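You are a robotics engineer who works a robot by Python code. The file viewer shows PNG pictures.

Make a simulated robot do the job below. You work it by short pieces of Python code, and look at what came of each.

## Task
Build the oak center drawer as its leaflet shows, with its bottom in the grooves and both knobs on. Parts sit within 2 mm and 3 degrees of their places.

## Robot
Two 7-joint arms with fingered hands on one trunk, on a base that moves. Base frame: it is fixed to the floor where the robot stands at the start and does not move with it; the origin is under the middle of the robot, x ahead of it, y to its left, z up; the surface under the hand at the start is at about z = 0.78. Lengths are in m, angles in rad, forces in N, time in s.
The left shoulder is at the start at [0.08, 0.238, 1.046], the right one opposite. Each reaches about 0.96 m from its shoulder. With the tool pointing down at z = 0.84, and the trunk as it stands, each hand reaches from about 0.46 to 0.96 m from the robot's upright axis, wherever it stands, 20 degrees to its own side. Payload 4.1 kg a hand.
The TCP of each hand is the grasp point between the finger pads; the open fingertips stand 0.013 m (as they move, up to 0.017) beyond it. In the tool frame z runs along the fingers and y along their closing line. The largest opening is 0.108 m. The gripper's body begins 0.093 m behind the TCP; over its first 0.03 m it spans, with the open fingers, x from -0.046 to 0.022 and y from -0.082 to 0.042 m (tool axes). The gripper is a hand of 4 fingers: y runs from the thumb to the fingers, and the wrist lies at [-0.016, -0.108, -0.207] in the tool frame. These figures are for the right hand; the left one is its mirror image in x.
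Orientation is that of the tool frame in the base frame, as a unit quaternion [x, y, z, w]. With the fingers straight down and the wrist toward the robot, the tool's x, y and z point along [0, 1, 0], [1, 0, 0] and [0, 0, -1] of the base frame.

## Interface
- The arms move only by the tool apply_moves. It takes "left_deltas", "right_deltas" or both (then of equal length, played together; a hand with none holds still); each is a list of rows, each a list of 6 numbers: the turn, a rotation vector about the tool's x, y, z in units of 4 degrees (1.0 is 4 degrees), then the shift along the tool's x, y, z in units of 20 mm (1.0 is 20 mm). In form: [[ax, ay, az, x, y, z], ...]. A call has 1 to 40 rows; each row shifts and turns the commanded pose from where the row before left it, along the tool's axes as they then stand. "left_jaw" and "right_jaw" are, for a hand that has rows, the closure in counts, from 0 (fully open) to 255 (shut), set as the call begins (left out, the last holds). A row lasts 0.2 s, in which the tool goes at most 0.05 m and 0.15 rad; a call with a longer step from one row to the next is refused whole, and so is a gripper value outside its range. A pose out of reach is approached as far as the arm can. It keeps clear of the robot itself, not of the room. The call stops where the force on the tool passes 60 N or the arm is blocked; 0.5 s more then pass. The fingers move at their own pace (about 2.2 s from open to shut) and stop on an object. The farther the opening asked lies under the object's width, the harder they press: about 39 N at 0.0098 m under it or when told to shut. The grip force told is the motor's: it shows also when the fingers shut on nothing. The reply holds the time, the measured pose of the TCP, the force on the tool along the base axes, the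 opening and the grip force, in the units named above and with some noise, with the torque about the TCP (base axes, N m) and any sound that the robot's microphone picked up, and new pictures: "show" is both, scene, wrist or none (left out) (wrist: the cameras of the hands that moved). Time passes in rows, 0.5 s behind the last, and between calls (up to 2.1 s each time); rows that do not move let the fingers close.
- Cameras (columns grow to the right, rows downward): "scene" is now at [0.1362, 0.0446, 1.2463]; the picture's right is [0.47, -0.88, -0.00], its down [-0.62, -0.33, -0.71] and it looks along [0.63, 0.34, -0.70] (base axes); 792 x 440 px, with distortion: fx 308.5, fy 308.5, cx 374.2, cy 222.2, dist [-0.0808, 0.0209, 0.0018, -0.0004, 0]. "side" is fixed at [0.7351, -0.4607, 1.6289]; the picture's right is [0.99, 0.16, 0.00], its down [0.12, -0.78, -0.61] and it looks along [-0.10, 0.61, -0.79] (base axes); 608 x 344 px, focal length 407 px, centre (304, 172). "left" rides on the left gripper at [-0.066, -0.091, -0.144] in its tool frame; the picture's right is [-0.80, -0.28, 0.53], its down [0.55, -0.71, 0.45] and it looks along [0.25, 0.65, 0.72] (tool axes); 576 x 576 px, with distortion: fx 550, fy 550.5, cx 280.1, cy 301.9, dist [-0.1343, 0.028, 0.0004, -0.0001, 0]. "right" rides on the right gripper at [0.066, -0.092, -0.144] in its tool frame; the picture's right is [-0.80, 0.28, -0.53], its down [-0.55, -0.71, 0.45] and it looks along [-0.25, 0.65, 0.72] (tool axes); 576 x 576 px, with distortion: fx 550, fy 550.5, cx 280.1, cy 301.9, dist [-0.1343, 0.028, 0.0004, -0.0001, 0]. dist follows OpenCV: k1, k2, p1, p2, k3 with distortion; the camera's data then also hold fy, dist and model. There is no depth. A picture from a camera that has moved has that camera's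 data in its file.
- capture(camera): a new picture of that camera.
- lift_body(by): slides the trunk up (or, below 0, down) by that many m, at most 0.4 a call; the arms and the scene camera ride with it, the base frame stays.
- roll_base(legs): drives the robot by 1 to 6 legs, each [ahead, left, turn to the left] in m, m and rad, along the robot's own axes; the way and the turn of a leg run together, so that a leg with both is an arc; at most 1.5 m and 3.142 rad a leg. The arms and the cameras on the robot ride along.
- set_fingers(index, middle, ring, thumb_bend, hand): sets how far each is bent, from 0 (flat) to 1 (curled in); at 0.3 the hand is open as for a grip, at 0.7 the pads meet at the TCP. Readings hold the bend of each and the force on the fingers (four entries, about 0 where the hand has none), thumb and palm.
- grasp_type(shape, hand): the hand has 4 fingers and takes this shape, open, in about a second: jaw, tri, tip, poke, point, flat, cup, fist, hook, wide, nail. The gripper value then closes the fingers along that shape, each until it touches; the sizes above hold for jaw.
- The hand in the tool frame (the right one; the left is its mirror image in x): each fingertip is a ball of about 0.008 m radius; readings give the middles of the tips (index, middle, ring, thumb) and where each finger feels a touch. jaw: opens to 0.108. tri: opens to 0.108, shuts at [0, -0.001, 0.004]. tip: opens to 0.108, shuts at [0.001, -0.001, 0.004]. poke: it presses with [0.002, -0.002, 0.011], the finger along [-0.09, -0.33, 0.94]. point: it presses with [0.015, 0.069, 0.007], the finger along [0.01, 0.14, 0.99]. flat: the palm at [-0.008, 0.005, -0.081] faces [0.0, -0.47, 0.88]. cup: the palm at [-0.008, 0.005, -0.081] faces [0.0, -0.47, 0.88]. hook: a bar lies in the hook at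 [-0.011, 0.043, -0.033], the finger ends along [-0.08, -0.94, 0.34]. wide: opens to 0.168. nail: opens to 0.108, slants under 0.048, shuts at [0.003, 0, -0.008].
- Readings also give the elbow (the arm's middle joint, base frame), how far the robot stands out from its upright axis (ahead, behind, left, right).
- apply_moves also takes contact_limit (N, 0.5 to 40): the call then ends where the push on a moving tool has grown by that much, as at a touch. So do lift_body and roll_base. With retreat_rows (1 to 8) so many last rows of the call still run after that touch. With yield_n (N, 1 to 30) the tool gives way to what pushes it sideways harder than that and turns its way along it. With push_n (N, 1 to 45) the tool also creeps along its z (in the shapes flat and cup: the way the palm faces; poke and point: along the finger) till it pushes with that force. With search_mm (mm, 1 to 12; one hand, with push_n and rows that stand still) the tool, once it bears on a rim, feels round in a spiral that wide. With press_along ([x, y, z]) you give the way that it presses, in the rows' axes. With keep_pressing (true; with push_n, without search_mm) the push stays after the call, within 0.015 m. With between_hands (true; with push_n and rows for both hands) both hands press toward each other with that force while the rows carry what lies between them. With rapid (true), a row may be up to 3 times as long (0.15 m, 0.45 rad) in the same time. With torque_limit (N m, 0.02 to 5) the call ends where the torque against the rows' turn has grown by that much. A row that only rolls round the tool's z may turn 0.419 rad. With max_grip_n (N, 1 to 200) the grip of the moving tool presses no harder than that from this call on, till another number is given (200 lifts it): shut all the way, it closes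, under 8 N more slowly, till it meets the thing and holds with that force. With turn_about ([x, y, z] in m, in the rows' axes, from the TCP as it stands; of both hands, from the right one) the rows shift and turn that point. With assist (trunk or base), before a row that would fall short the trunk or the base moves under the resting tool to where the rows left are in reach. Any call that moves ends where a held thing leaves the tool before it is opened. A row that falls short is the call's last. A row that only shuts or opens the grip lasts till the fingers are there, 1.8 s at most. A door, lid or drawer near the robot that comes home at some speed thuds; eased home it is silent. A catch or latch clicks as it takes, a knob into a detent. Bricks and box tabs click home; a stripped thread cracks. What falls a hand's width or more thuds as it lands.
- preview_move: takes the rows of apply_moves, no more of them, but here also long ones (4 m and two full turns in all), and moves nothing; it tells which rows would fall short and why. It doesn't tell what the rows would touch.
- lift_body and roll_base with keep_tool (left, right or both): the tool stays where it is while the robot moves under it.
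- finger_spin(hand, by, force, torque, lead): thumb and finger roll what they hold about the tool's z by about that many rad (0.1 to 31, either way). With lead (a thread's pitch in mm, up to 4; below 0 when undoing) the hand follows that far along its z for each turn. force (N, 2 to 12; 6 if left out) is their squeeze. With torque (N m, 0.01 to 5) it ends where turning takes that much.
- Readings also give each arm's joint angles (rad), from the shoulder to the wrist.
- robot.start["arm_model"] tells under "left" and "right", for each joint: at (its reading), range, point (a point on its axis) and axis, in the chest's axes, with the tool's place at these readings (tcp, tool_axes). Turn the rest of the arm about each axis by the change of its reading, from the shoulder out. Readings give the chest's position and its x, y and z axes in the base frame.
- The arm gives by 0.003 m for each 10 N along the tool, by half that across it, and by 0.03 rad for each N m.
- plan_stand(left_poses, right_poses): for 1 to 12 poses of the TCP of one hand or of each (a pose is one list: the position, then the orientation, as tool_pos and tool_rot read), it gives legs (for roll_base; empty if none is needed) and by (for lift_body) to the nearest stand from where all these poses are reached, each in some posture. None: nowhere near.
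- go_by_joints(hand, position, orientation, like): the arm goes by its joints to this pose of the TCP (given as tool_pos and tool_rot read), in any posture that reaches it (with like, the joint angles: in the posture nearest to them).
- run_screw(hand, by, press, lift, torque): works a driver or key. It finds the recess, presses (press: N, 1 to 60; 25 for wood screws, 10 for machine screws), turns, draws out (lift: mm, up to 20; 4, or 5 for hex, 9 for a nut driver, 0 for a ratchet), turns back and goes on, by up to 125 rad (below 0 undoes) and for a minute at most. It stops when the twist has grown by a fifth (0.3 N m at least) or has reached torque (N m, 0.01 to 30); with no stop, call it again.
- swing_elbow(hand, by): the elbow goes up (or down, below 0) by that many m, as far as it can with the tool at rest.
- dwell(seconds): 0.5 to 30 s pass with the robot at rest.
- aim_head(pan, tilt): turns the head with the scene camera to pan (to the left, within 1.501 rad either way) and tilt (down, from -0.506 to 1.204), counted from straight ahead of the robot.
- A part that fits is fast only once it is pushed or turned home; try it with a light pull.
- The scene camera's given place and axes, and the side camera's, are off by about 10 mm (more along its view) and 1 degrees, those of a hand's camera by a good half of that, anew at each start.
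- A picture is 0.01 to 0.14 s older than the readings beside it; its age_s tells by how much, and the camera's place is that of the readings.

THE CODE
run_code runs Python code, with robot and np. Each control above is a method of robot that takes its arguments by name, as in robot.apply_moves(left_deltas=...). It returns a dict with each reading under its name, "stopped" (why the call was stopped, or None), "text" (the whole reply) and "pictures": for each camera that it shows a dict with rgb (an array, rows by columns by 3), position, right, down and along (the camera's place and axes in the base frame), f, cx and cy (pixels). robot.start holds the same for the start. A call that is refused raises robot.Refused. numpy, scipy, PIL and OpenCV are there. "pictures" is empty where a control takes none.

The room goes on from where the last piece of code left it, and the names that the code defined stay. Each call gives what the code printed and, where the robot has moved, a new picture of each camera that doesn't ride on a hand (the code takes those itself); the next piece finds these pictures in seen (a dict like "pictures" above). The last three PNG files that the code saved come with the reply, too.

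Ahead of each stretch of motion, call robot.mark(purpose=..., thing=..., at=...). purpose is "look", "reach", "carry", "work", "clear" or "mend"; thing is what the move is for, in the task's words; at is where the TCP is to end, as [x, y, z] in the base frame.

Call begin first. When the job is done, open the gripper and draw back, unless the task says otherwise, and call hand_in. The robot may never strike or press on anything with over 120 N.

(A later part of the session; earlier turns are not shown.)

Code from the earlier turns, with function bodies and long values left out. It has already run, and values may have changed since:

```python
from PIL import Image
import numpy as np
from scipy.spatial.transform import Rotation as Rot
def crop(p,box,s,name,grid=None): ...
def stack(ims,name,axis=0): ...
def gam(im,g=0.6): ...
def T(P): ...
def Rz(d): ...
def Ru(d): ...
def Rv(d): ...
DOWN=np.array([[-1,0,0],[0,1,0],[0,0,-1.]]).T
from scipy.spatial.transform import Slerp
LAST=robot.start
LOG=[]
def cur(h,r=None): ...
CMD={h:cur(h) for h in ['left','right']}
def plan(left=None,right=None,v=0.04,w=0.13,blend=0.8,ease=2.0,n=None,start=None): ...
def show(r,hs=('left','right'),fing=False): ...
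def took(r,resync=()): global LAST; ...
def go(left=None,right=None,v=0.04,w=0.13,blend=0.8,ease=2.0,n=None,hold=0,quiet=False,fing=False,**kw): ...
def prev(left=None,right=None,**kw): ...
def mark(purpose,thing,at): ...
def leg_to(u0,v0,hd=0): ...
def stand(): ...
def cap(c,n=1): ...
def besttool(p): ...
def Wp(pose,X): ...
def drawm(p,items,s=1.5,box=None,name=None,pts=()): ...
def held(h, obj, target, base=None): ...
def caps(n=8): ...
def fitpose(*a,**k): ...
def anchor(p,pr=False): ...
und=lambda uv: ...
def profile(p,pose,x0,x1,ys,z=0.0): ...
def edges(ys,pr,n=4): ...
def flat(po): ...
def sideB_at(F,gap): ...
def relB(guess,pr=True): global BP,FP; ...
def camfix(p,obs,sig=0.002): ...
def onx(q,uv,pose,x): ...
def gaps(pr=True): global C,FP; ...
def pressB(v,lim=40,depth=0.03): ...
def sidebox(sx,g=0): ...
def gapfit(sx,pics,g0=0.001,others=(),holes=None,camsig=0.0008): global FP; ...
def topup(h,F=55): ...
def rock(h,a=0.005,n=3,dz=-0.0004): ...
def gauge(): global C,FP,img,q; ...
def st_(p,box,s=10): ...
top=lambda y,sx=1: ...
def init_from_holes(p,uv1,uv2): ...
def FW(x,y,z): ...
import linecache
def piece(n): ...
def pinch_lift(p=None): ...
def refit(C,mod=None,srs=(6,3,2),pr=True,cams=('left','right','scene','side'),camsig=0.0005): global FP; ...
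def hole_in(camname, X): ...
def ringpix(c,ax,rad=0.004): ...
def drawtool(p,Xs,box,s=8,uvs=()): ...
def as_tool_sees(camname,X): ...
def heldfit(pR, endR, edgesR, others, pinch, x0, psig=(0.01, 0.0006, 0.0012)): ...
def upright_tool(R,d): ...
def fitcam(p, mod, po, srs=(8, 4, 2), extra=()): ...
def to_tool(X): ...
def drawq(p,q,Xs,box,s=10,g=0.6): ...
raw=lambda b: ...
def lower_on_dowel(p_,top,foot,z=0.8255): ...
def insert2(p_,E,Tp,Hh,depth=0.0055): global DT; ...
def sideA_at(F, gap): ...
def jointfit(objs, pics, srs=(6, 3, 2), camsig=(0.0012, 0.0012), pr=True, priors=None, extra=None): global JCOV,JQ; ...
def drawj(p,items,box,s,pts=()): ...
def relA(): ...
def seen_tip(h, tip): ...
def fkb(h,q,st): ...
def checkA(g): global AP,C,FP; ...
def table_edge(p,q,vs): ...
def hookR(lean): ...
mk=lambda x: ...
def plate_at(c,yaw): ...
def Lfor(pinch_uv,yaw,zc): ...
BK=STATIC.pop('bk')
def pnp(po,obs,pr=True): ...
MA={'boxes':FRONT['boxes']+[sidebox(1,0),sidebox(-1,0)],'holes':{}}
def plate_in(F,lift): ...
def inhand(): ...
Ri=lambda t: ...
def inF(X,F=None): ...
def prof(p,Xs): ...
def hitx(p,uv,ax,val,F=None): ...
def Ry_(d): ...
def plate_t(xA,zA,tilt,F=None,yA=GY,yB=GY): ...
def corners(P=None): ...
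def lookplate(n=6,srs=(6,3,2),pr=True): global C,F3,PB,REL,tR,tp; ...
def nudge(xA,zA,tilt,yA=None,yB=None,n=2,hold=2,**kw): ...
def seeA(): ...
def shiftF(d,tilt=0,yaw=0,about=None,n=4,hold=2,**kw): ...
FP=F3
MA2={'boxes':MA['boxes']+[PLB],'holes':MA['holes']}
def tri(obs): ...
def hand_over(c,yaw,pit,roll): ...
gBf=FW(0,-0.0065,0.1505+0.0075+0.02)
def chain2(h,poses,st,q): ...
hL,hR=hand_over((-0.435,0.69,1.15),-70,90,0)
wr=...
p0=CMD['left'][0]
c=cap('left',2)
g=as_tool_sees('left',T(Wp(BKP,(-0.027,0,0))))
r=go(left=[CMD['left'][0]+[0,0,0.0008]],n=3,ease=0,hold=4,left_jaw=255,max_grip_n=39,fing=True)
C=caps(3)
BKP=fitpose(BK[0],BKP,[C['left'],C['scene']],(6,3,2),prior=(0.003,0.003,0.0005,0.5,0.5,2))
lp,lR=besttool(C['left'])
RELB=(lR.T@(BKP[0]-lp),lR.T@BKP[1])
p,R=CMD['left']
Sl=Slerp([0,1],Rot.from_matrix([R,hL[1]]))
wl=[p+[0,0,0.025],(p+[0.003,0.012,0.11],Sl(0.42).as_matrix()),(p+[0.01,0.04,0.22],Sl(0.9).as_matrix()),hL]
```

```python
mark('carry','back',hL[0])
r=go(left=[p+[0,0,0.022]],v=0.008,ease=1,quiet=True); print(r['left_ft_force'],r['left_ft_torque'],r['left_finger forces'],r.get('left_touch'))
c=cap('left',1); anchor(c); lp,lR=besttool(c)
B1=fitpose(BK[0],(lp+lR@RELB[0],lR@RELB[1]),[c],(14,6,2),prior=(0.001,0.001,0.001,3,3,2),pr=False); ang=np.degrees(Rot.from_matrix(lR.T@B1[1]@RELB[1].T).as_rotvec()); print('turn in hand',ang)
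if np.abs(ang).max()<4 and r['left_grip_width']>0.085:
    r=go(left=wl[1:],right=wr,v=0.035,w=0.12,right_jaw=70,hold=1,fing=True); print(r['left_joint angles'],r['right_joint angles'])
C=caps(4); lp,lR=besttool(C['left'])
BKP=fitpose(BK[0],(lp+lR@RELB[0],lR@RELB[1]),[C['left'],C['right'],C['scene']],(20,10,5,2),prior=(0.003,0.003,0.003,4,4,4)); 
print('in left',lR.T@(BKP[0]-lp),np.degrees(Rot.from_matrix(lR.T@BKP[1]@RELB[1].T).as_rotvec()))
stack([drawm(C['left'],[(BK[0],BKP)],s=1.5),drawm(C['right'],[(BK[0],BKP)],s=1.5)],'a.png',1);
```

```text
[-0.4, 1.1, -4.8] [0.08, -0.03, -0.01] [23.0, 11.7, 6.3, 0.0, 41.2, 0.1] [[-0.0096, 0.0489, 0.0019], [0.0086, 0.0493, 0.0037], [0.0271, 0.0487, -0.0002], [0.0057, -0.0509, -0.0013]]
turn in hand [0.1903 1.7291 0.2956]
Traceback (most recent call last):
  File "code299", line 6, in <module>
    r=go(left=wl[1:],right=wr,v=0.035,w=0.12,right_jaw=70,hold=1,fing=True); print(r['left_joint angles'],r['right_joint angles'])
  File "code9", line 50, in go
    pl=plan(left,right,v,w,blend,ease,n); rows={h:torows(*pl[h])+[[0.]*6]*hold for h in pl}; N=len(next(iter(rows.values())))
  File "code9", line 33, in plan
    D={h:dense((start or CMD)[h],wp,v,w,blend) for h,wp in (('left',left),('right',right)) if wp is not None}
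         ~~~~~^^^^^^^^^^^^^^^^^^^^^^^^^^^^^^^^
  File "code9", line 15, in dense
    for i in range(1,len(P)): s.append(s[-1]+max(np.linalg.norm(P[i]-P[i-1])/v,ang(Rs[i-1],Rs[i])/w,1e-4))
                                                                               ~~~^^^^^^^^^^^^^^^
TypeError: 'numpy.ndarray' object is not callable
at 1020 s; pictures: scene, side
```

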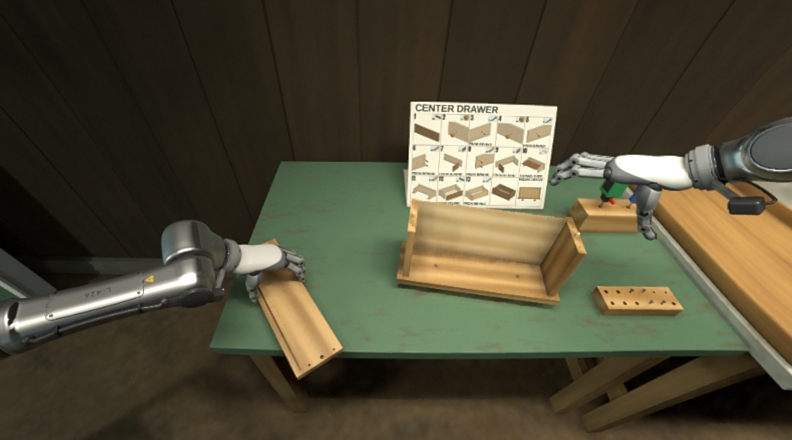

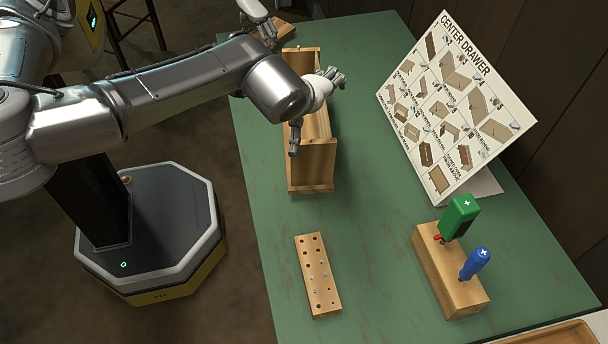

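```python
import ast,types,dis
def assigned(k):
    t=ast.parse(''.join(linecache.cache['code%d'%k][2])); out=set()
    def walk(nd):
        for ch in ast.iter_child_nodes(nd):
            if isinstance(ch,ast.FunctionDef): out.add(ch.name); continue
            if isinstance(ch,(ast.Lambda,ast.ListComp,ast.DictComp,ast.GeneratorExp,ast.SetComp)): continue
            if isinstance(ch,ast.Name) and isinstance(ch.ctx,ast.Store): out.add(ch.id)
            walk(ch)
    walk(t); return out
_ks=sorted(int(k[4:]) for k in linecache.cache if k.startswith('code') and k[4:].isdigit())
_new=set().union(*[assigned(k) for k in _ks if k>=248])
def _gl(co):
    s={i.argval for i in dis.get_instructions(co) if i.opname=='LOAD_GLOBAL'}
    for c_ in co.co_consts:
        if isinstance(c_,types.CodeType): s|=_gl(c_)
    return s
for _n,_f in list(globals().items()):
    if isinstance(_f,types.FunctionType) and _f.__code__.co_filename.startswith('code') and int(_f.__code__.co_filename[4:])<248:
        _u=_gl(_f.__code__)&_new
        if _u: print(_n,_u)
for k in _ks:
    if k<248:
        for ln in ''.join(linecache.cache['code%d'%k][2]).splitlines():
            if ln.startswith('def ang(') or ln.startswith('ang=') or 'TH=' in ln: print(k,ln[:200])
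_olddefs=set()
for k in _ks:
    if k<248: _olddefs|={n.name for n in ast.parse(''.join(linecache.cache['code%d'%k][2])).body if isinstance(n,ast.FunctionDef)}
print('redefined',_olddefs&_new)
```

```text
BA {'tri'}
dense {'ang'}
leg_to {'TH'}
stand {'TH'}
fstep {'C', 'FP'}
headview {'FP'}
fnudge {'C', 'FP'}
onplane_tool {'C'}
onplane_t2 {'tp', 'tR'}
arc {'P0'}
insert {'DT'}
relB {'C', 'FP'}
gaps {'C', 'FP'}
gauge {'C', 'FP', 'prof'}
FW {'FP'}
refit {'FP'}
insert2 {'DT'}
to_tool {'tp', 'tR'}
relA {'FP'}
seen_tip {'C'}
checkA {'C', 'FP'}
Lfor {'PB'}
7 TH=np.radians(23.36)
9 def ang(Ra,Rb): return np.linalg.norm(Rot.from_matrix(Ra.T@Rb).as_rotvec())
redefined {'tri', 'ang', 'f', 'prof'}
at 1020 s; pictures: none, as the robot has not moved
```

```python
def ang(Ra,Rb): return np.linalg.norm(Rot.from_matrix(Ra.T@Rb).as_rotvec())
TH=np.radians(23.36); print(stand())
c=cap('left',1); anchor(c); lp,lR=besttool(c)
B1=fitpose(BK[0],(lp+lR@RELB[0],lR@RELB[1]),[c],(14,6,2),prior=(0.001,0.001,0.001,3,3,2),pr=False); tw=np.degrees(Rot.from_matrix(lR.T@B1[1]@RELB[1].T).as_rotvec()); print('turn in hand',tw)
pv=prev(left=wl[1:],right=wr,v=0.035,w=0.12)
if np.abs(tw).max()<6 and 'every row' in pv['text']:
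    r=go(left=wl[1:],right=wr,v=0.035,w=0.12,right_jaw=70,hold=1,fing=True); print(r['left_joint angles'],r['right_joint angles'])
C=caps(4); lp,lR=besttool(C['left'])
BKP=fitpose(BK[0],(lp+lR@lR.T@lR@RELB[0],lR@RELB[1]),[C['left'],C['right'],C['scene']],(20,10,5,2),prior=(0.003,0.003,0.003,4,4,4)); 
print('in left',lR.T@(BKP[0]-lp),np.degrees(Rot.from_matrix(lR.T@BKP[1]@RELB[1].T).as_rotvec()))
stack([drawm(C['left'],[(BK[0],BKP)],s=1.5),drawm(C['right'],[(BK[0],BKP)],s=1.5)],'a.png',1);
```

```text
(np.float64(-0.246701718697417), np.float64(0.1002416167566671), np.float64(-0.11250755003562789), 1.2192)
turn in hand [0.1933 1.7186 0.2952]
26 rows: every row is in reach
left fingertips at the last pose, as now bent (base frame): [[0.474, 0.683, 1.203], [0.487, 0.695, 1.204], [0.497, 0.711, 1.204], [0.485, 0.695, 1.094]]
right fingertips at the last pose, as now bent (base frame): [[0.528, 0.609, 1.056], [0.514, 0.596, 1.055], [0.503, 0.58, 1.055], [0.51, 0.6, 1.236]]
left p [-0.4477  0.7119  1.1501] d(mm) [-0.7 -2.5  0.1] dR [ 0.4 -0.   0. ] F [ 0.8 -0.  -3.8] M [0.08 0.04 0.02] w 0.0943 g 39.0
   ff [21.0, 10.7, 5.5, 0.0, 40.9, 0.0] tips [[-0.0091, 0.0523, 0.004], [0.009, 0.0526, 0.0041], [0.0285, 0.0538, -0.0001], [0.0069, -0.0567, 0.0025]] bend [0.37, 0.36, 0.36, 0.38]
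right p [-0.3663  0.7112  1.1478] d(mm) [-1.3  0.  -2.2] dR [-0.1 -0.4 -0.1] F [-1.2  1.4  0. ] M [-0.01  0.02 -0.02] w 0.1223 g 0.1
   ff [0.0, 0.1, 0.0, 0.1, 0.1, 0.1] tips [[0.0091, 0.0682, -0.0006], [-0.0104, 0.0678, 0.001], [-0.0268, 0.0701, -0.0042], [-0.0078, -0.0677, -0.0018]] bend [0.27, 0.27, 0.26, 0.12]
  | left_touch: [[-0.0087, 0.0469, 0.003], [0.0091, 0.0495, 0.0043], [0.0279, 0.049, -0.0003], [0.0061, -0.051, -0.0014]] | left joints allow a turn about the tool's z of: [2.618, -1.571] | right joints allow a turn about the tool's z of: [1.222, -4.014] | stops so far: 4, the hardest at 68 N
[0.346, 0.52, 0.195, 1.803, 2.503, -0.922, -1.227] [1.48, 0.698, -1.126, 1.581, 2.274, -1.047, 2.26]
fit [-0.4401  0.6848  1.1474] rot [ 76.96 -51.   -53.65] sd [0.38 0.49 0.33] [0.15 0.18 0.14]
    left 29 edge mad 0.18 holes  cam [-0.1 -0.   0.2]
    right 32 edge mad 0.19 holes  cam [ 0.3  0.2 -0.2]
    scene 28 edge mad 0.34 holes  cam [-0.1 -0.  -0. ]
in left [-0.0283 -0.0024 -0.0033] [0.6376 1.8518 0.1185]
at 1027 s; pictures: scene, side, a.png
```

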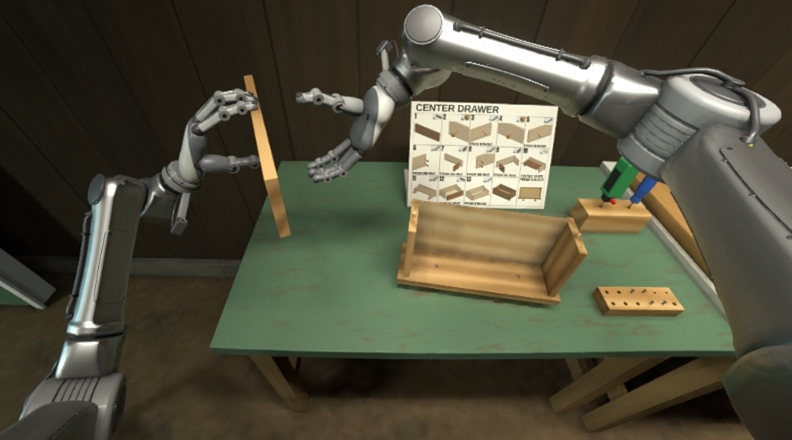

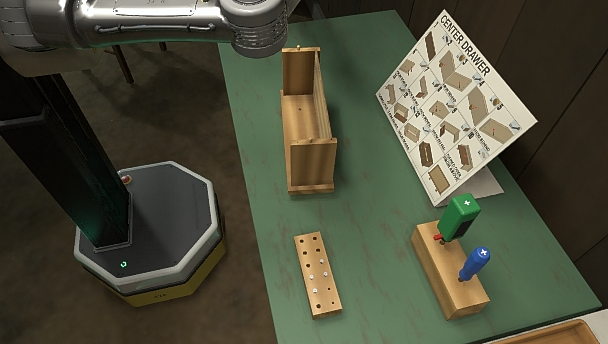

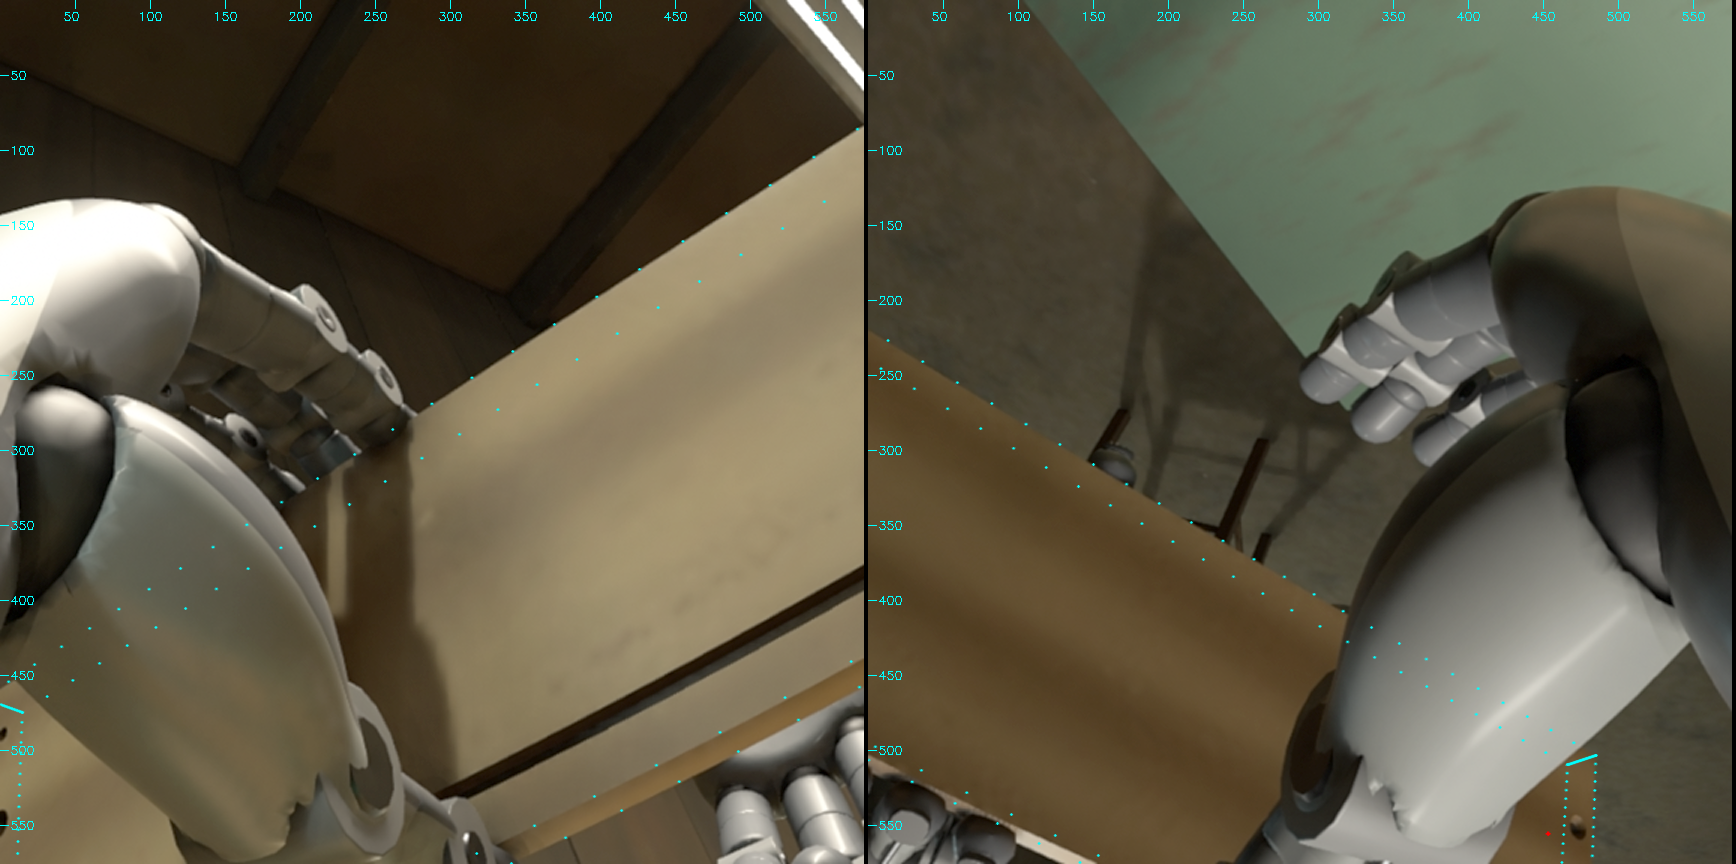

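```python
tp,tR=besttool(C['right'])
RgR=BKP[1]@np.diag([-1.,-1,1])@Rot.from_euler('x',-0.7,degrees=True).as_matrix(); gR=as_tool_sees('right',T(Wp(BKP,(0.001,0,-0.0107)))); print(gR,hR[0],np.degrees(Rot.from_matrix(hR[1].T@RgR).as_rotvec()),CMD['right'][0]-tp)
gR=gR+0.6*(CMD['right'][0]-tp)
mark('reach','back',gR)
r=go(right=[(gR-0.035*RgR[:,2],RgR),gR],v=0.012,w=0.05,ease=1.5,blend=0.5,hold=1,contact_limit=5,fing=True)
C=caps(3); BKP=fitpose(BK[0],BKP,[C['left'],C['right'],C['scene']],(5,2),prior=(0.002,0.002,0.002,2,2,2),pr=False); tp,tR=besttool(C['right'])
print('mid-plane centre in right tool',tR.T@(as_tool_sees('right',T(Wp(BKP,(0,0,-0.0072))))-tp),np.degrees(Rot.from_matrix(tR.T@BKP[1]@np.diag([-1.,-1,1])).as_rotvec()))
stack([drawm(C['right'],[(BK[0],BKP)],s=1.5),gam(crop(C['scene'],(200,60,360,250),4.5,None,20),0.7)],'a.png',1);
```

```text
[-0.4301  0.6877  1.1471] [-0.4308  0.6873  1.15  ] [ 1.4101 -2.3858 -0.5133] [0.0008 0.0003 0.0021]
right p [-0.4293  0.6885  1.1443] d(mm) [ 0.4  0.7 -4.1] dR [-0.1 -0.9  0. ] F [ 0.1  0.1 -0.2] M [-0.01  0.03  0.  ] w 0.1223 g 0.1
   ff [0.0, 0.2, 0.0, 0.1, 0.0, 0.0] tips [[0.0091, 0.0682, -0.0006], [-0.0104, 0.0678, 0.001], [-0.0268, 0.0701, -0.0042], [-0.0078, -0.0677, -0.0018]] bend [0.27, 0.27, 0.26, 0.12]
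  | left_touch: [[-0.0089, 0.0481, 0.0033], [0.0091, 0.049, 0.0042], [0.0279, 0.0487, 0.0007], [0.0068, -0.0512, -0.0002]] | right joints allow a turn about the tool's z of: [1.222, -3.84] | stops so far: 4, the hardest at 68 N
mid-plane centre in right tool [ 0.0008 -0.0038  0.0019] [ 1.0818  0.1962 -0.6928]
at 1030 s; pictures: scene, side, a.png
```

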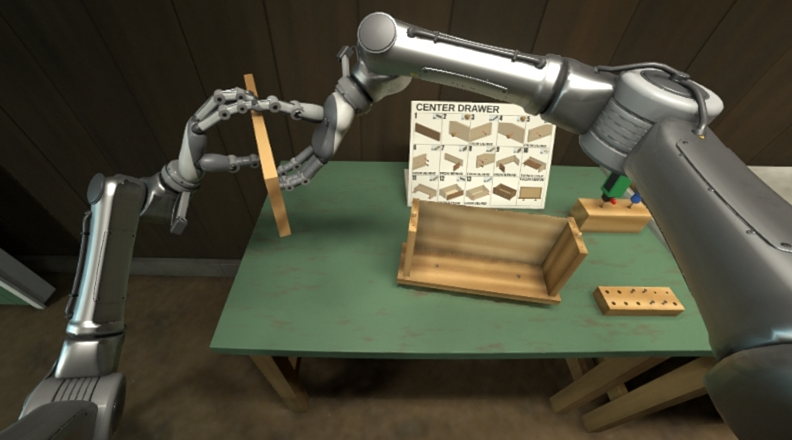

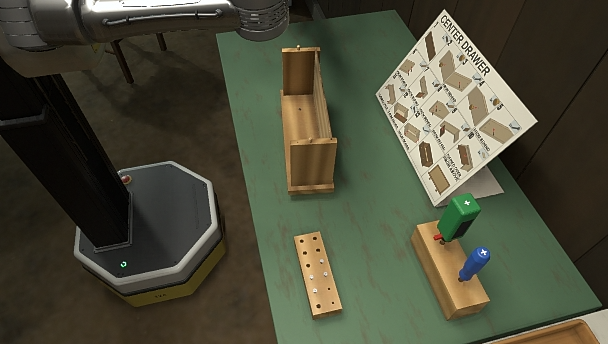

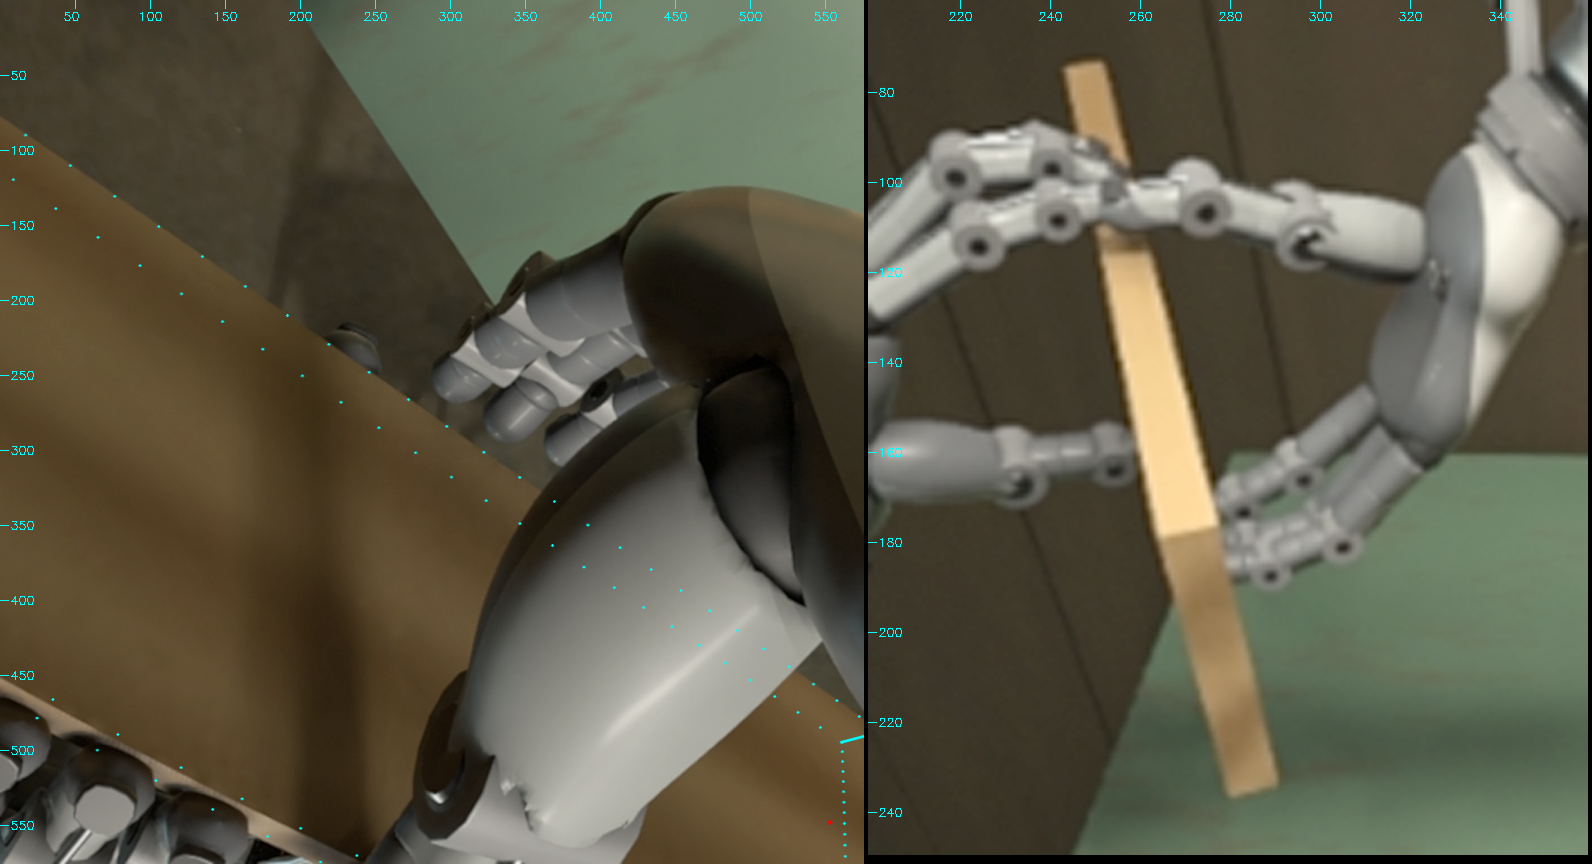

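```python
p,R=CMD['right']
go(right=[p+R@[0,-0.003,-0.0008]],n=2,ease=0,quiet=True)
r=go(right=[CMD['right'][0]],n=7,ease=0,right_jaw=255,max_grip_n=39,fing=True); show(r,['left'],True)
C=caps(3); BKP=fitpose(BK[0],BKP,[C['left'],C['right'],C['scene']],(5,2),prior=(0.002,0.002,0.002,2,2,2),pr=False); tp,tR=besttool(C['right'])
print('mid-plane centre in right tool',tR.T@(as_tool_sees('right',T(Wp(BKP,(0,0,-0.0072))))-tp),np.degrees(Rot.from_matrix(tR.T@BKP[1]@np.diag([-1.,-1,1])).as_rotvec()))
RELB=(tR.T@(BKP[0]-tp),tR.T@BKP[1])
stack([drawm(C['right'],[(BK[0],BKP)],s=1.5),gam(crop(C['scene'],(200,60,360,250),4.5,None,20),0.7)],'a.png',1);
```

```text
right p [-0.4284  0.6868  1.147 ] d(mm) [ 0.4 -1.4 -4.4] dR [ 0.  -0.8  0. ] F [-0.1 -1.6 -0.5] M [ 0.1  -0.02 -0.04] w 0.0971 g 39.1
   ff [21.8, 10.8, 7.7, 0.0, 40.5, 0.1] tips [[0.0094, 0.0529, 0.0046], [-0.0103, 0.0542, 0.0043], [-0.028, 0.0541, 0.0006], [-0.0071, -0.0563, 0.0028]] bend [0.36, 0.35, 0.36, 0.34]
  | left_mean force: [0.83, 0.18, -3.58] | left_touch: [[-0.0088, 0.0481, 0.003], [0.0087, 0.048, 0.0039], [0.027, 0.049, 0.0002], [0.0061, -0.0527, -0.0009]] | right_mean force: [-0.75, -0.11, 0.09] | right_touch: [[0.009, 0.0489, 0.0009], [-0.0092, 0.0503, 0.0041], [-0.0268, 0.0513, 0.0008], [-0.006, -0.0499, -0.0032]] | right joints allow a turn about the tool's z of: [1.396, -3.84] | stops so far: 4, the hardest at 68 N
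left p [-0.4465  0.714   1.1512] d(mm) [ 0.5 -0.4  1.2] dR [0.2 0.1 0.4] F [-0.8  1.5 -3.3] M [-0.03  0.09  0.09] w 0.0942 g 39.2
   ff [20.8, 10.6, 5.5, 0.1, 40.7, 0.0] tips [[-0.0091, 0.0523, 0.004], [0.009, 0.0526, 0.0041], [0.0265, 0.0552, 0.0001], [0.0069, -0.0567, 0.0025]] bend [0.37, 0.36, 0.36, 0.38]
  | left_mean force: [0.83, 0.18, -3.58] | left_touch: [[-0.0088, 0.0481, 0.003], [0.0087, 0.048, 0.0039], [0.027, 0.049, 0.0002], [0.0061, -0.0527, -0.0009]] | right_mean force: [-0.75, -0.11, 0.09] | right_touch: [[0.009, 0.0489, 0.0009], [-0.0092, 0.0503, 0.0041], [-0.0268, 0.0513, 0.0008], [-0.006, -0.0499, -0.0032]] | right joints allow a turn about the tool's z of: [1.396, -3.84] | stops so far: 4, the hardest at 68 N
mid-plane centre in right tool [ 0.0031 -0.0004  0.0025] [ 1.152  -0.4334 -0.8165]
at 1034 s; pictures: scene, side, a.png
```

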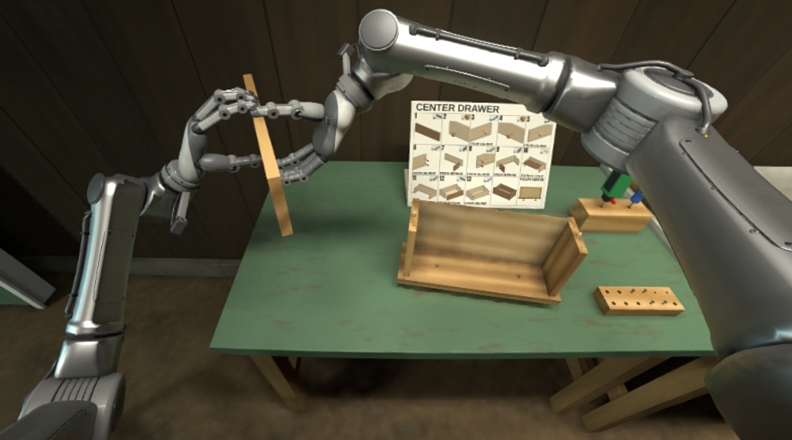

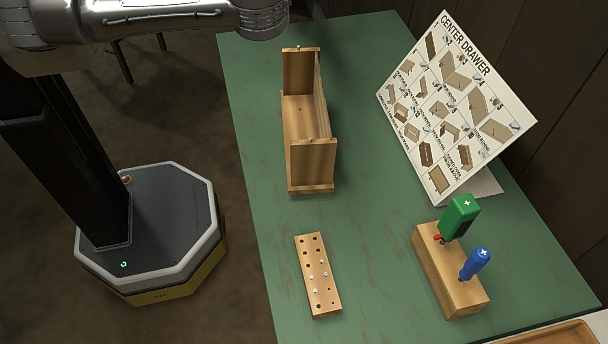

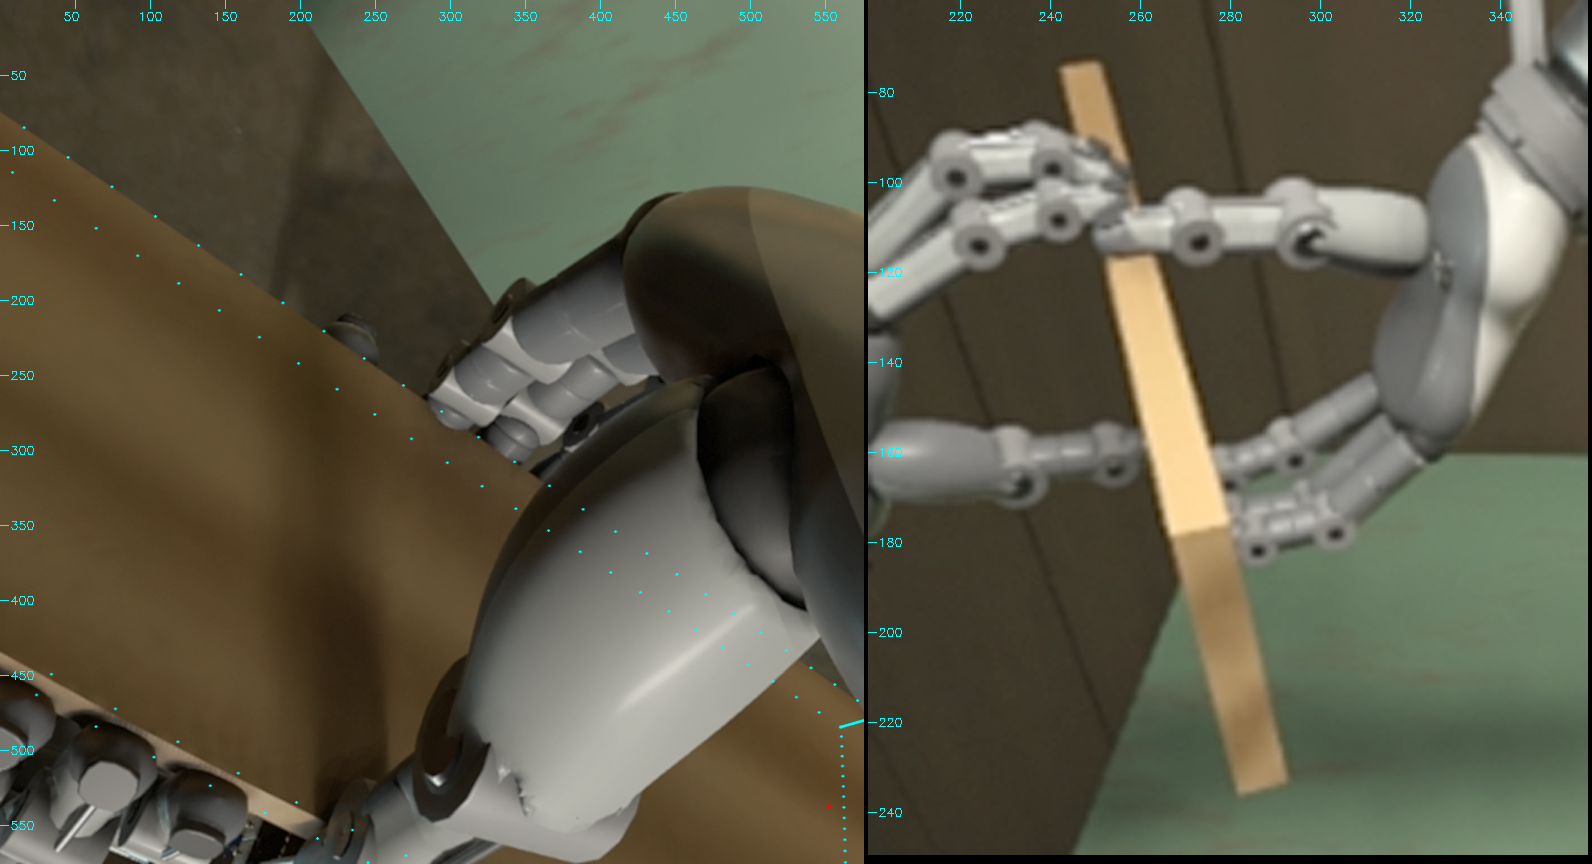

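```python
p,R=CMD['left']
mark('clear','back',p-0.09*R[:,2])
r=go(left=[p],n=4,ease=0,left_jaw=70,quiet=True); print(r['left_finger forces'],r['left_grip_width'],r['right_finger forces'],r['right_ft_force'])
if max(r['left_finger forces'])<1 and r['left_grip_width']>0.112:
    r=go(left=[p-0.05*R[:,2],p-0.10*R[:,2]+[0,0,-0.015]],v=0.025,ease=1.5,fing=True); show(r,['right'],True)
    mark('carry','back',gBf)
    r=took(robot.roll_base(legs=[leg_to(-0.09,0.03)])); print(r['stopped'],stand())
    for h in CMD: CMD[h]=cur(h)
    show(r,['right'],True)
C=caps(4); tp,tR=besttool(C['right'])
BKP=fitpose(BK[0],(tp+tR@RELB[0],tR@RELB[1]),[C['left'],C['right'],C['scene']],(10,5,2),prior=(0.003,0.003,0.003,2,2,2))
def backinR(): print('mid-plane centre in right tool',(tR.T@(T(Wp(BKP,(0,0,-0.0072)))-tp)).round(4),np.degrees(Rot.from_matrix(tR.T@BKP[1]@np.diag([-1.,-1,1])).as_rotvec()).round(2))
backinR(); refit(C,MA2,cams=('scene','side'))
stack([drawm(C['left'],[(BK[0],BKP)],s=1.5),drawm(C['right'],[(BK[0],BKP)],s=1.5)],'a.png',1);
```

```text
[0.0, 0.0, 0.0, 0.1, 0.1, 0.1] 0.1185 [22.2, 12.0, 8.5, 0.1, 39.3, 0.0] [0.7, -0.7, -0.8]
left p [-0.5406  0.6787  1.1351] d(mm) [ 0.4 -1.5  0.1] dR [ 0.3 -0.1  0.3] F [ 0.2 -0.4 -0.9] M [0.01 0.01 0.02] w 0.1185 g 0.1
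   ff [0.1, 0.0, 0.0, 0.1, 0.0, 0.1] tips [[-0.0077, 0.0668, 0.0026], [0.0102, 0.0689, -0.0001], [0.0271, 0.0685, -0.0048], [0.008, -0.068, -0.0021]] bend [0.27, 0.27, 0.26, 0.17]
  | right_touch: [[0.0103, 0.0495, 0.0009], [-0.0086, 0.0497, 0.0035], [-0.0258, 0.0494, 0.0001], [-0.0063, -0.0503, -0.0041]] | left joints allow a turn about the tool's z of: [2.443, -1.92] | stops so far: 4, the hardest at 68 N
right p [-0.427   0.6882  1.1478] d(mm) [ 1.8  0.  -3.6] dR [-0.1 -0.8  0. ] F [1.  0.9 0.7] M [-0.02 -0.    0.  ] w 0.0961 g 39.5
   ff [22.1, 11.5, 8.5, 0.0, 38.3, 0.1] tips [[0.0095, 0.0529, 0.0053], [-0.0084, 0.0537, 0.0037], [-0.0258, 0.055, 0.0003], [-0.0066, -0.0561, 0.0028]] bend [0.36, 0.35, 0.35, 0.37]
  | right_touch: [[0.0103, 0.0495, 0.0009], [-0.0086, 0.0497, 0.0035], [-0.0258, 0.0494, 0.0001], [-0.0063, -0.0503, -0.0041]] | left joints allow a turn about the tool's z of: [2.443, -1.92] | stops so far: 4, the hardest at 68 N
None (np.float64(-0.09068299313077946), np.float64(0.029697177039122828), np.float64(-0.09445322306869595), 1.2197)
right p [-0.2712  0.6153  1.1475] d(mm) [0. 0. 0.] dR [0. 0. 0.] F [ 0.1 -0.1  0.2] M [ 0.   -0.02  0.04] w 0.096 g 39.0
   ff [23.0, 11.5, 7.3, 0.1, 38.2, 0.0] tips [[0.0092, 0.0525, 0.0051], [-0.0084, 0.0537, 0.0037], [-0.0258, 0.055, 0.0003], [-0.0066, -0.0561, 0.0028]] bend [0.36, 0.35, 0.36, 0.37]
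  | right_touch: [[0.0093, 0.0481, 0.0006], [-0.0089, 0.0487, 0.0038], [-0.0253, 0.0503, -0.0002], [-0.0067, -0.0503, -0.0042]] | stops so far: 4, the hardest at 68 N
fit [-0.2803  0.6144  1.1485] rot [ 76.95 -50.93 -54.78] sd [0.42 0.88 0.23] [0.1  0.14 0.12]
    left 38 edge mad 0.15 holes  cam [ 0.1  0.  -0. ]
    right 31 edge mad 0.42 holes  cam [-0.2 -0.1  0. ]
    scene 35 edge mad 0.32 holes  cam [ 0.  0. -0.]
mid-plane centre in right tool [ 0.0032 -0.0016  0.0014] [ 1.5   0.5  -1.15]
FP [-0.0087  0.6724  0.824 ] yaw 171.06 roll 0.79 pitch 0.02 [('scene', 108, 0), ('side', 42, 1)]
at 1040 s; pictures: scene, side, a.png
```

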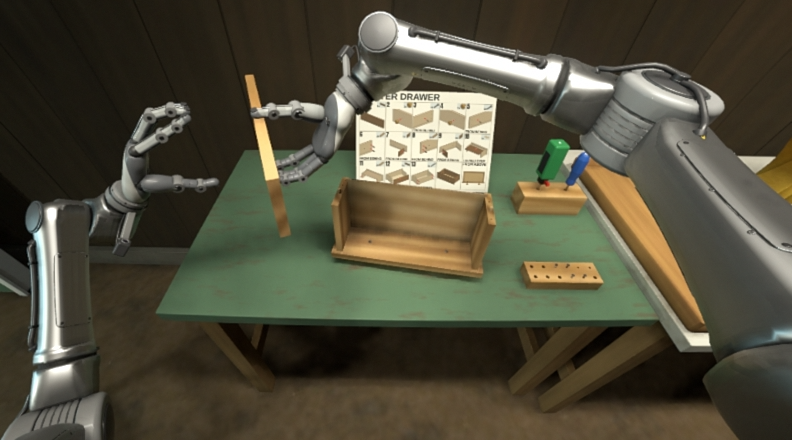

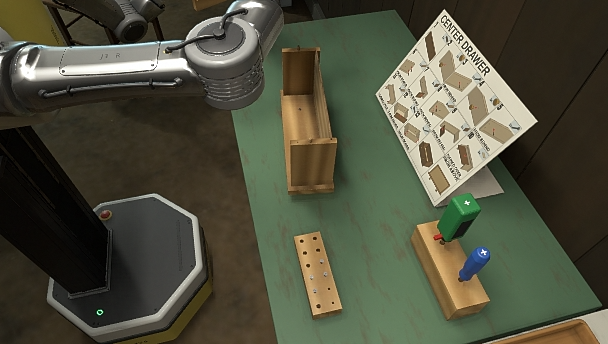

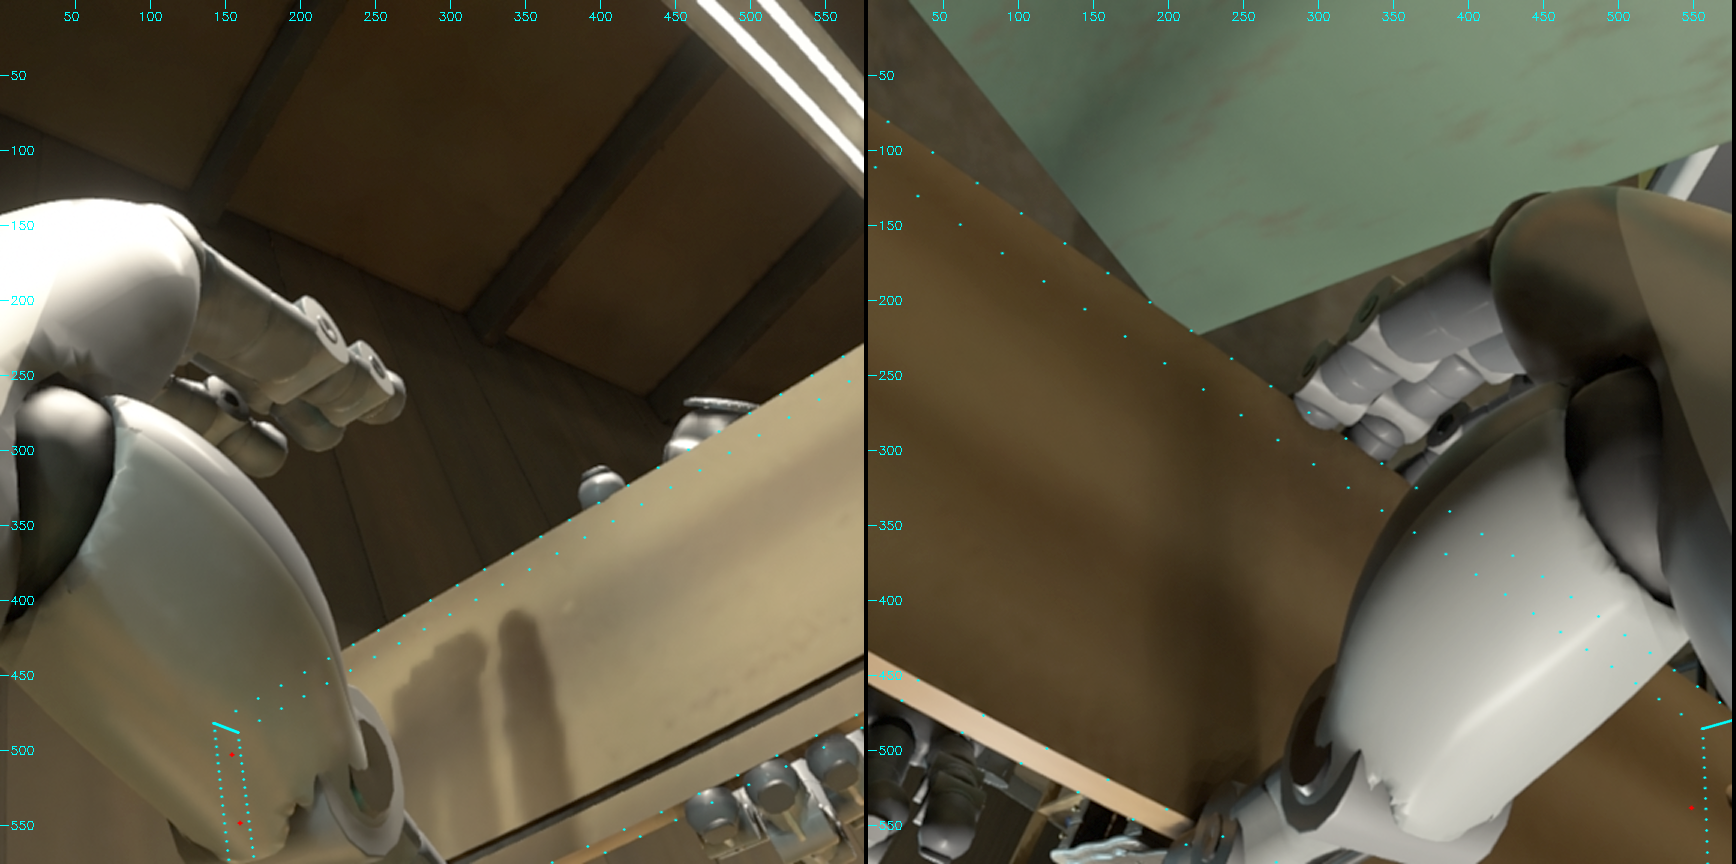

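```python
RELB=(tR.T@(BKP[0]-tp),tR.T@BKP[1])
BKm={'boxes':[((-0.17,-0.05025,-0.015),(0.17,0.05025,0))],'holes':{}}
def back_t(gap,dx=0,dy=0,tilt=0,yaw=0,F=None):
    F=F or FP; return (F[0]+F[1]@np.array([dx,-0.0063+dy,0.1505+gap]),F[1]@Rz(yaw)@Ry_(-tilt)@np.diag([-1.,1,-1]))
yF=np.degrees(np.arctan2(FP[1][1,0],FP[1][0,0]))-180
tK=held('right',BKP,back_t(0.011+0.012),base=(tp,CMD['right'][1])); print(tK)
p,R=CMD['right']; Sr=Slerp([0,1],Rot.from_matrix([R,tK[1]]))
wr=[(p+[0.04,0.01,0.01],Sr(0.2).as_matrix()),(np.array([-0.10,0.66,1.14]),Sr(0.75).as_matrix()),(tK[0]+[-0.01,0,0.06],tK[1]),tK]
RHS=Rz(yF)@Rv(-90)@Ru(1.2)@DOWN; gL=FW(0.1625+0.003,-0.0065,0.095)
pl_,Rl=CMD['left']; Sl=Slerp([0,1],Rot.from_matrix([Rl,RHS]))
wl=[(pl_+[-0.03,0.01,-0.06],Sl(0.15).as_matrix()),(np.array([-0.38,0.70,0.97]),Sl(0.7).as_matrix()),(gL-0.11*RHS[:,2],RHS),gL-0.04*RHS[:,2]]
pl=plan(left=wl,right=wr,v=0.03,w=0.10,ease=3)
G=np.array([[x,y,z] for x in np.linspace(-0.17,0.17,18) for y in (-0.07,0,0.07) for z in(-0.015,0.005)])
hb=np.array([[x,y,z] for x in(-0.025,0.05) for y in(-0.085,0,0.085) for z in(-0.14,-0.07,0.01)]+[[-0.085,-0.09,-0.15]])
for k,(a,Ra,b,Rb) in enumerate(zip(*pl['right'],*pl['left'])):
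    X=a+Ra@RELB[0]+G@(Ra@RELB[1]).T; H=b+hb@Rb.T
    if k%2==0: print(k,a.round(3),'low %.3f'%X[:,2].min(),'L',b.round(3),'gap %.3f'%np.linalg.norm(X[:,None]-H[None],axis=2).min(),'Llow %.3f'%min(H[:,2].min(),(b+Rb@[0.016,-0.108,-0.207])[2]-0.05))
prev(left=wl,right=wr,v=0.03,w=0.10,ease=3); prev(left=wl+[gL],right=wr+[tK[0]-[0,0,0.03]])
```

```text
(array([-0.0038,  0.6821,  1.006 ]), array([[-0.9847,  0.1738,  0.0134],
       [ 0.1739,  0.9847,  0.0091],
       [-0.0116,  0.0113, -0.9999]]))
0 [-0.271  0.615  1.147] low 1.075 L [-0.382  0.606  1.134] gap 0.083 Llow 0.976
2 [-0.264  0.617  1.149] low 1.072 L [-0.389  0.609  1.12 ] gap 0.092 Llow 0.964
4 [-0.245  0.622  1.154] low 1.065 L [-0.406  0.616  1.083] gap 0.105 Llow 0.933
6 [-0.222  0.628  1.156] low 1.059 L [-0.406  0.631  1.057] gap 0.117 Llow 0.915
8 [-0.197  0.634  1.153] low 1.052 L [-0.4    0.647  1.036] gap 0.120 Llow 0.905
10 [-0.172  0.641  1.15 ] low 1.051 L [-0.394  0.664  1.015] gap 0.123 Llow 0.895
12 [-0.146  0.648  1.146] low 1.055 L [-0.387  0.68   0.994] gap 0.133 Llow 0.885
14 [-0.121  0.654  1.143] low 1.063 L [-0.378  0.696  0.974] gap 0.146 Llow 0.876
16 [-0.093  0.662  1.132] low 1.069 L [-0.35   0.706  0.955] gap 0.152 Llow 0.869
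18 [-0.058  0.671  1.104] low 1.061 L [-0.314  0.714  0.936] gap 0.147 Llow 0.861
20 [-0.023  0.679  1.07 ] low 1.049 L [-0.274  0.718  0.922] gap 0.131 Llow 0.854
22 [-0.007  0.682  1.025] low 1.010 L [-0.228  0.714  0.919] gap 0.078 Llow 0.853
24 [-0.004  0.682  1.006] low 0.991 L [-0.211  0.711  0.919] gap 0.054 Llow 0.853
24 rows: every row is in reach
left fingertips at the last pose, as now bent (base frame): [[0.633, 0.491, 0.928], [0.635, 0.493, 0.91], [0.634, 0.497, 0.893], [0.503, 0.458, 0.912]]
right fingertips at the last pose, as now bent (base frame): [[0.674, 0.294, 1.001], [0.679, 0.277, 1.002], [0.684, 0.261, 1.007], [0.572, 0.253, 1.002]]
19 rows: every row is in reach
left fingertips at the last pose, as now bent (base frame): [[0.644, 0.452, 0.928], [0.647, 0.455, 0.91], [0.645, 0.459, 0.893], [0.514, 0.42, 0.912]]
right fingertips at the last pose, as now bent (base frame): [[0.674, 0.294, 0.972], [0.679, 0.277, 0.973], [0.684, 0.26, 0.977], [0.572, 0.253, 0.973]]
at 1040 s; pictures: scene, side
```

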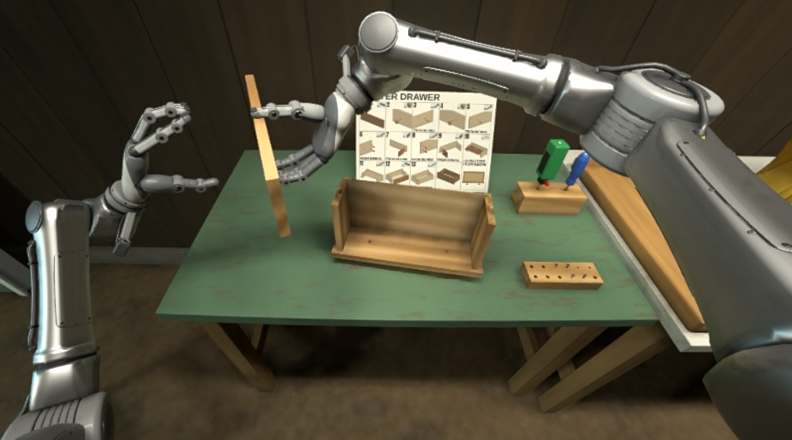

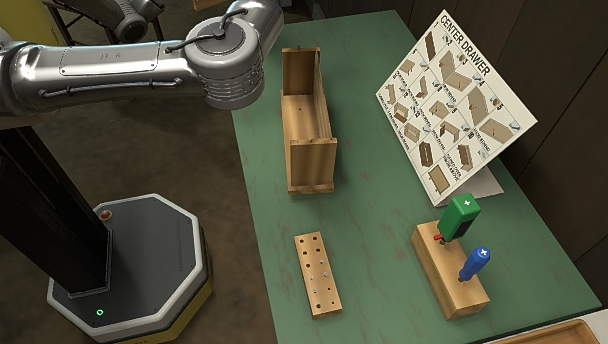

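```python
mark('carry','back',tK[0])
r=go(left=wl,right=wr,v=0.03,w=0.10,ease=3,hold=1,left_jaw=68,fing=True); print(r['left_joint angles'],r['right_joint angles'])
def lookback(n=5,srs=(6,3,2),pr=True,pri=(0.003,0.003,0.003,2,2,2)):
    global C,BKP,FP,tp,tR,RELB
    C=caps(n); tp,tR=besttool(C['right']); P0=(tp+tR@RELB[0],tR@RELB[1])
    BKP,FP=jointfit([(BKm,P0),({'boxes':MA2['boxes'],'holes':{}},FP)],list(C.values()),srs=srs,priors=[pri,(0.002,0.002,0.0005,0.5,0.5,1.)],pr=pr)
    RELB=(tR.T@(BKP[0]-tp),tR.T@BKP[1]); backinR(); print('holes vs dowels mm (B,A)',(holeoff()*1000).round(1).tolist(),'roll',np.degrees(np.arcsin((FP[1].T@BKP[1])[2,1])).round(2))
def holeoff(): return np.array([inF(T(Wp(BKP,(-s*0.1625,0.0068,0))),FP)-[s*0.1625,0.0005,0.1505] for s in(1,-1)])
lookback(srs=(12,6,3,2),pri=(0.004,0.004,0.004,3,3,3))
stack([drawj(C['left'],[(BKm,BKP),(MA,FP)],(0,0,576,576),1.6),drawj(C['right'],[(BKm,BKP),(MA,FP)],(0,0,576,576),1.6)],'a.png',1)
stack([drawj(C['scene'],[(BKm,BKP),(MA,FP)],(320,150,520,290),5),drawj(C['side'],[(BKm,BKP),(MA,FP)],(265,20,355,200),5)],'b.png',1);
```

```text
left p [-0.2105  0.7104  0.9193] d(mm) [ 0.1 -0.8  0.4] dR [ 0.  -0.1  0.1] F [0.2 0.6 0. ] M [ 0.01 -0.    0.02] w 0.125 g 0.0
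   ff [0.0, 0.0, 0.0, 0.0, 0.1, 0.1] tips [[-0.0085, 0.0696, -0.0012], [0.0102, 0.0689, -0.0001], [0.0268, 0.0705, -0.0042], [0.009, -0.0677, -0.0032]] bend [0.28, 0.27, 0.25, 0.08]
right p [-0.0033  0.6805  1.0041] d(mm) [ 0.5 -1.6 -1.9] dR [ 0.1 -0.1  0.1] F [ 0.   0.  -3.5] M [ 0.02  0.01 -0.01] w 0.0938 g 39.2
   ff [21.7, 10.7, 6.6, 0.0, 38.9, 0.0] tips [[0.0091, 0.052, 0.0053], [-0.0086, 0.0539, 0.005], [-0.0263, 0.0545, -0.0009], [-0.0071, -0.0574, 0.0024]] bend [0.37, 0.36, 0.36, 0.38]
  | right_touch: [[0.01, 0.048, 0.0013], [-0.0086, 0.0495, 0.0044], [-0.0269, 0.0488, -0.0001], [-0.0064, -0.051, -0.0046]] | left joints allow a turn about the tool's z of: [1.047, -2.269] | right joints allow a turn about the tool's z of: [2.269, -1.047] | stops so far: 4, the hardest at 68 N
[0.489, 0.656, -0.426, 1.452, 2.246, -0.663, 0.14] [1.667, 0.852, -1.744, 2.072, 0.916, -1.293, 1.927]
 obj 0 left 49 0 mad 0.22; obj 1 left 56 0 mad 0.09; obj 0 right 31 0 mad 0.16; obj 0 scene 50 0 mad 0.15; obj 1 scene 91 0 mad 0.14; obj 0 side 22 0 mad 0.10; obj 1 side 30 0 mad 0.17;
mid-plane centre in right tool [ 0.0028 -0.0016  0.0024] [ 1.99 -1.26 -1.44]
holes vs dowels mm (B,A) [[-2.3, 4.2, 15.8], [-2.1, 0.1, 25.6]] roll 0.46
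at 1046 s; pictures: scene, side, a.png, b.png
```

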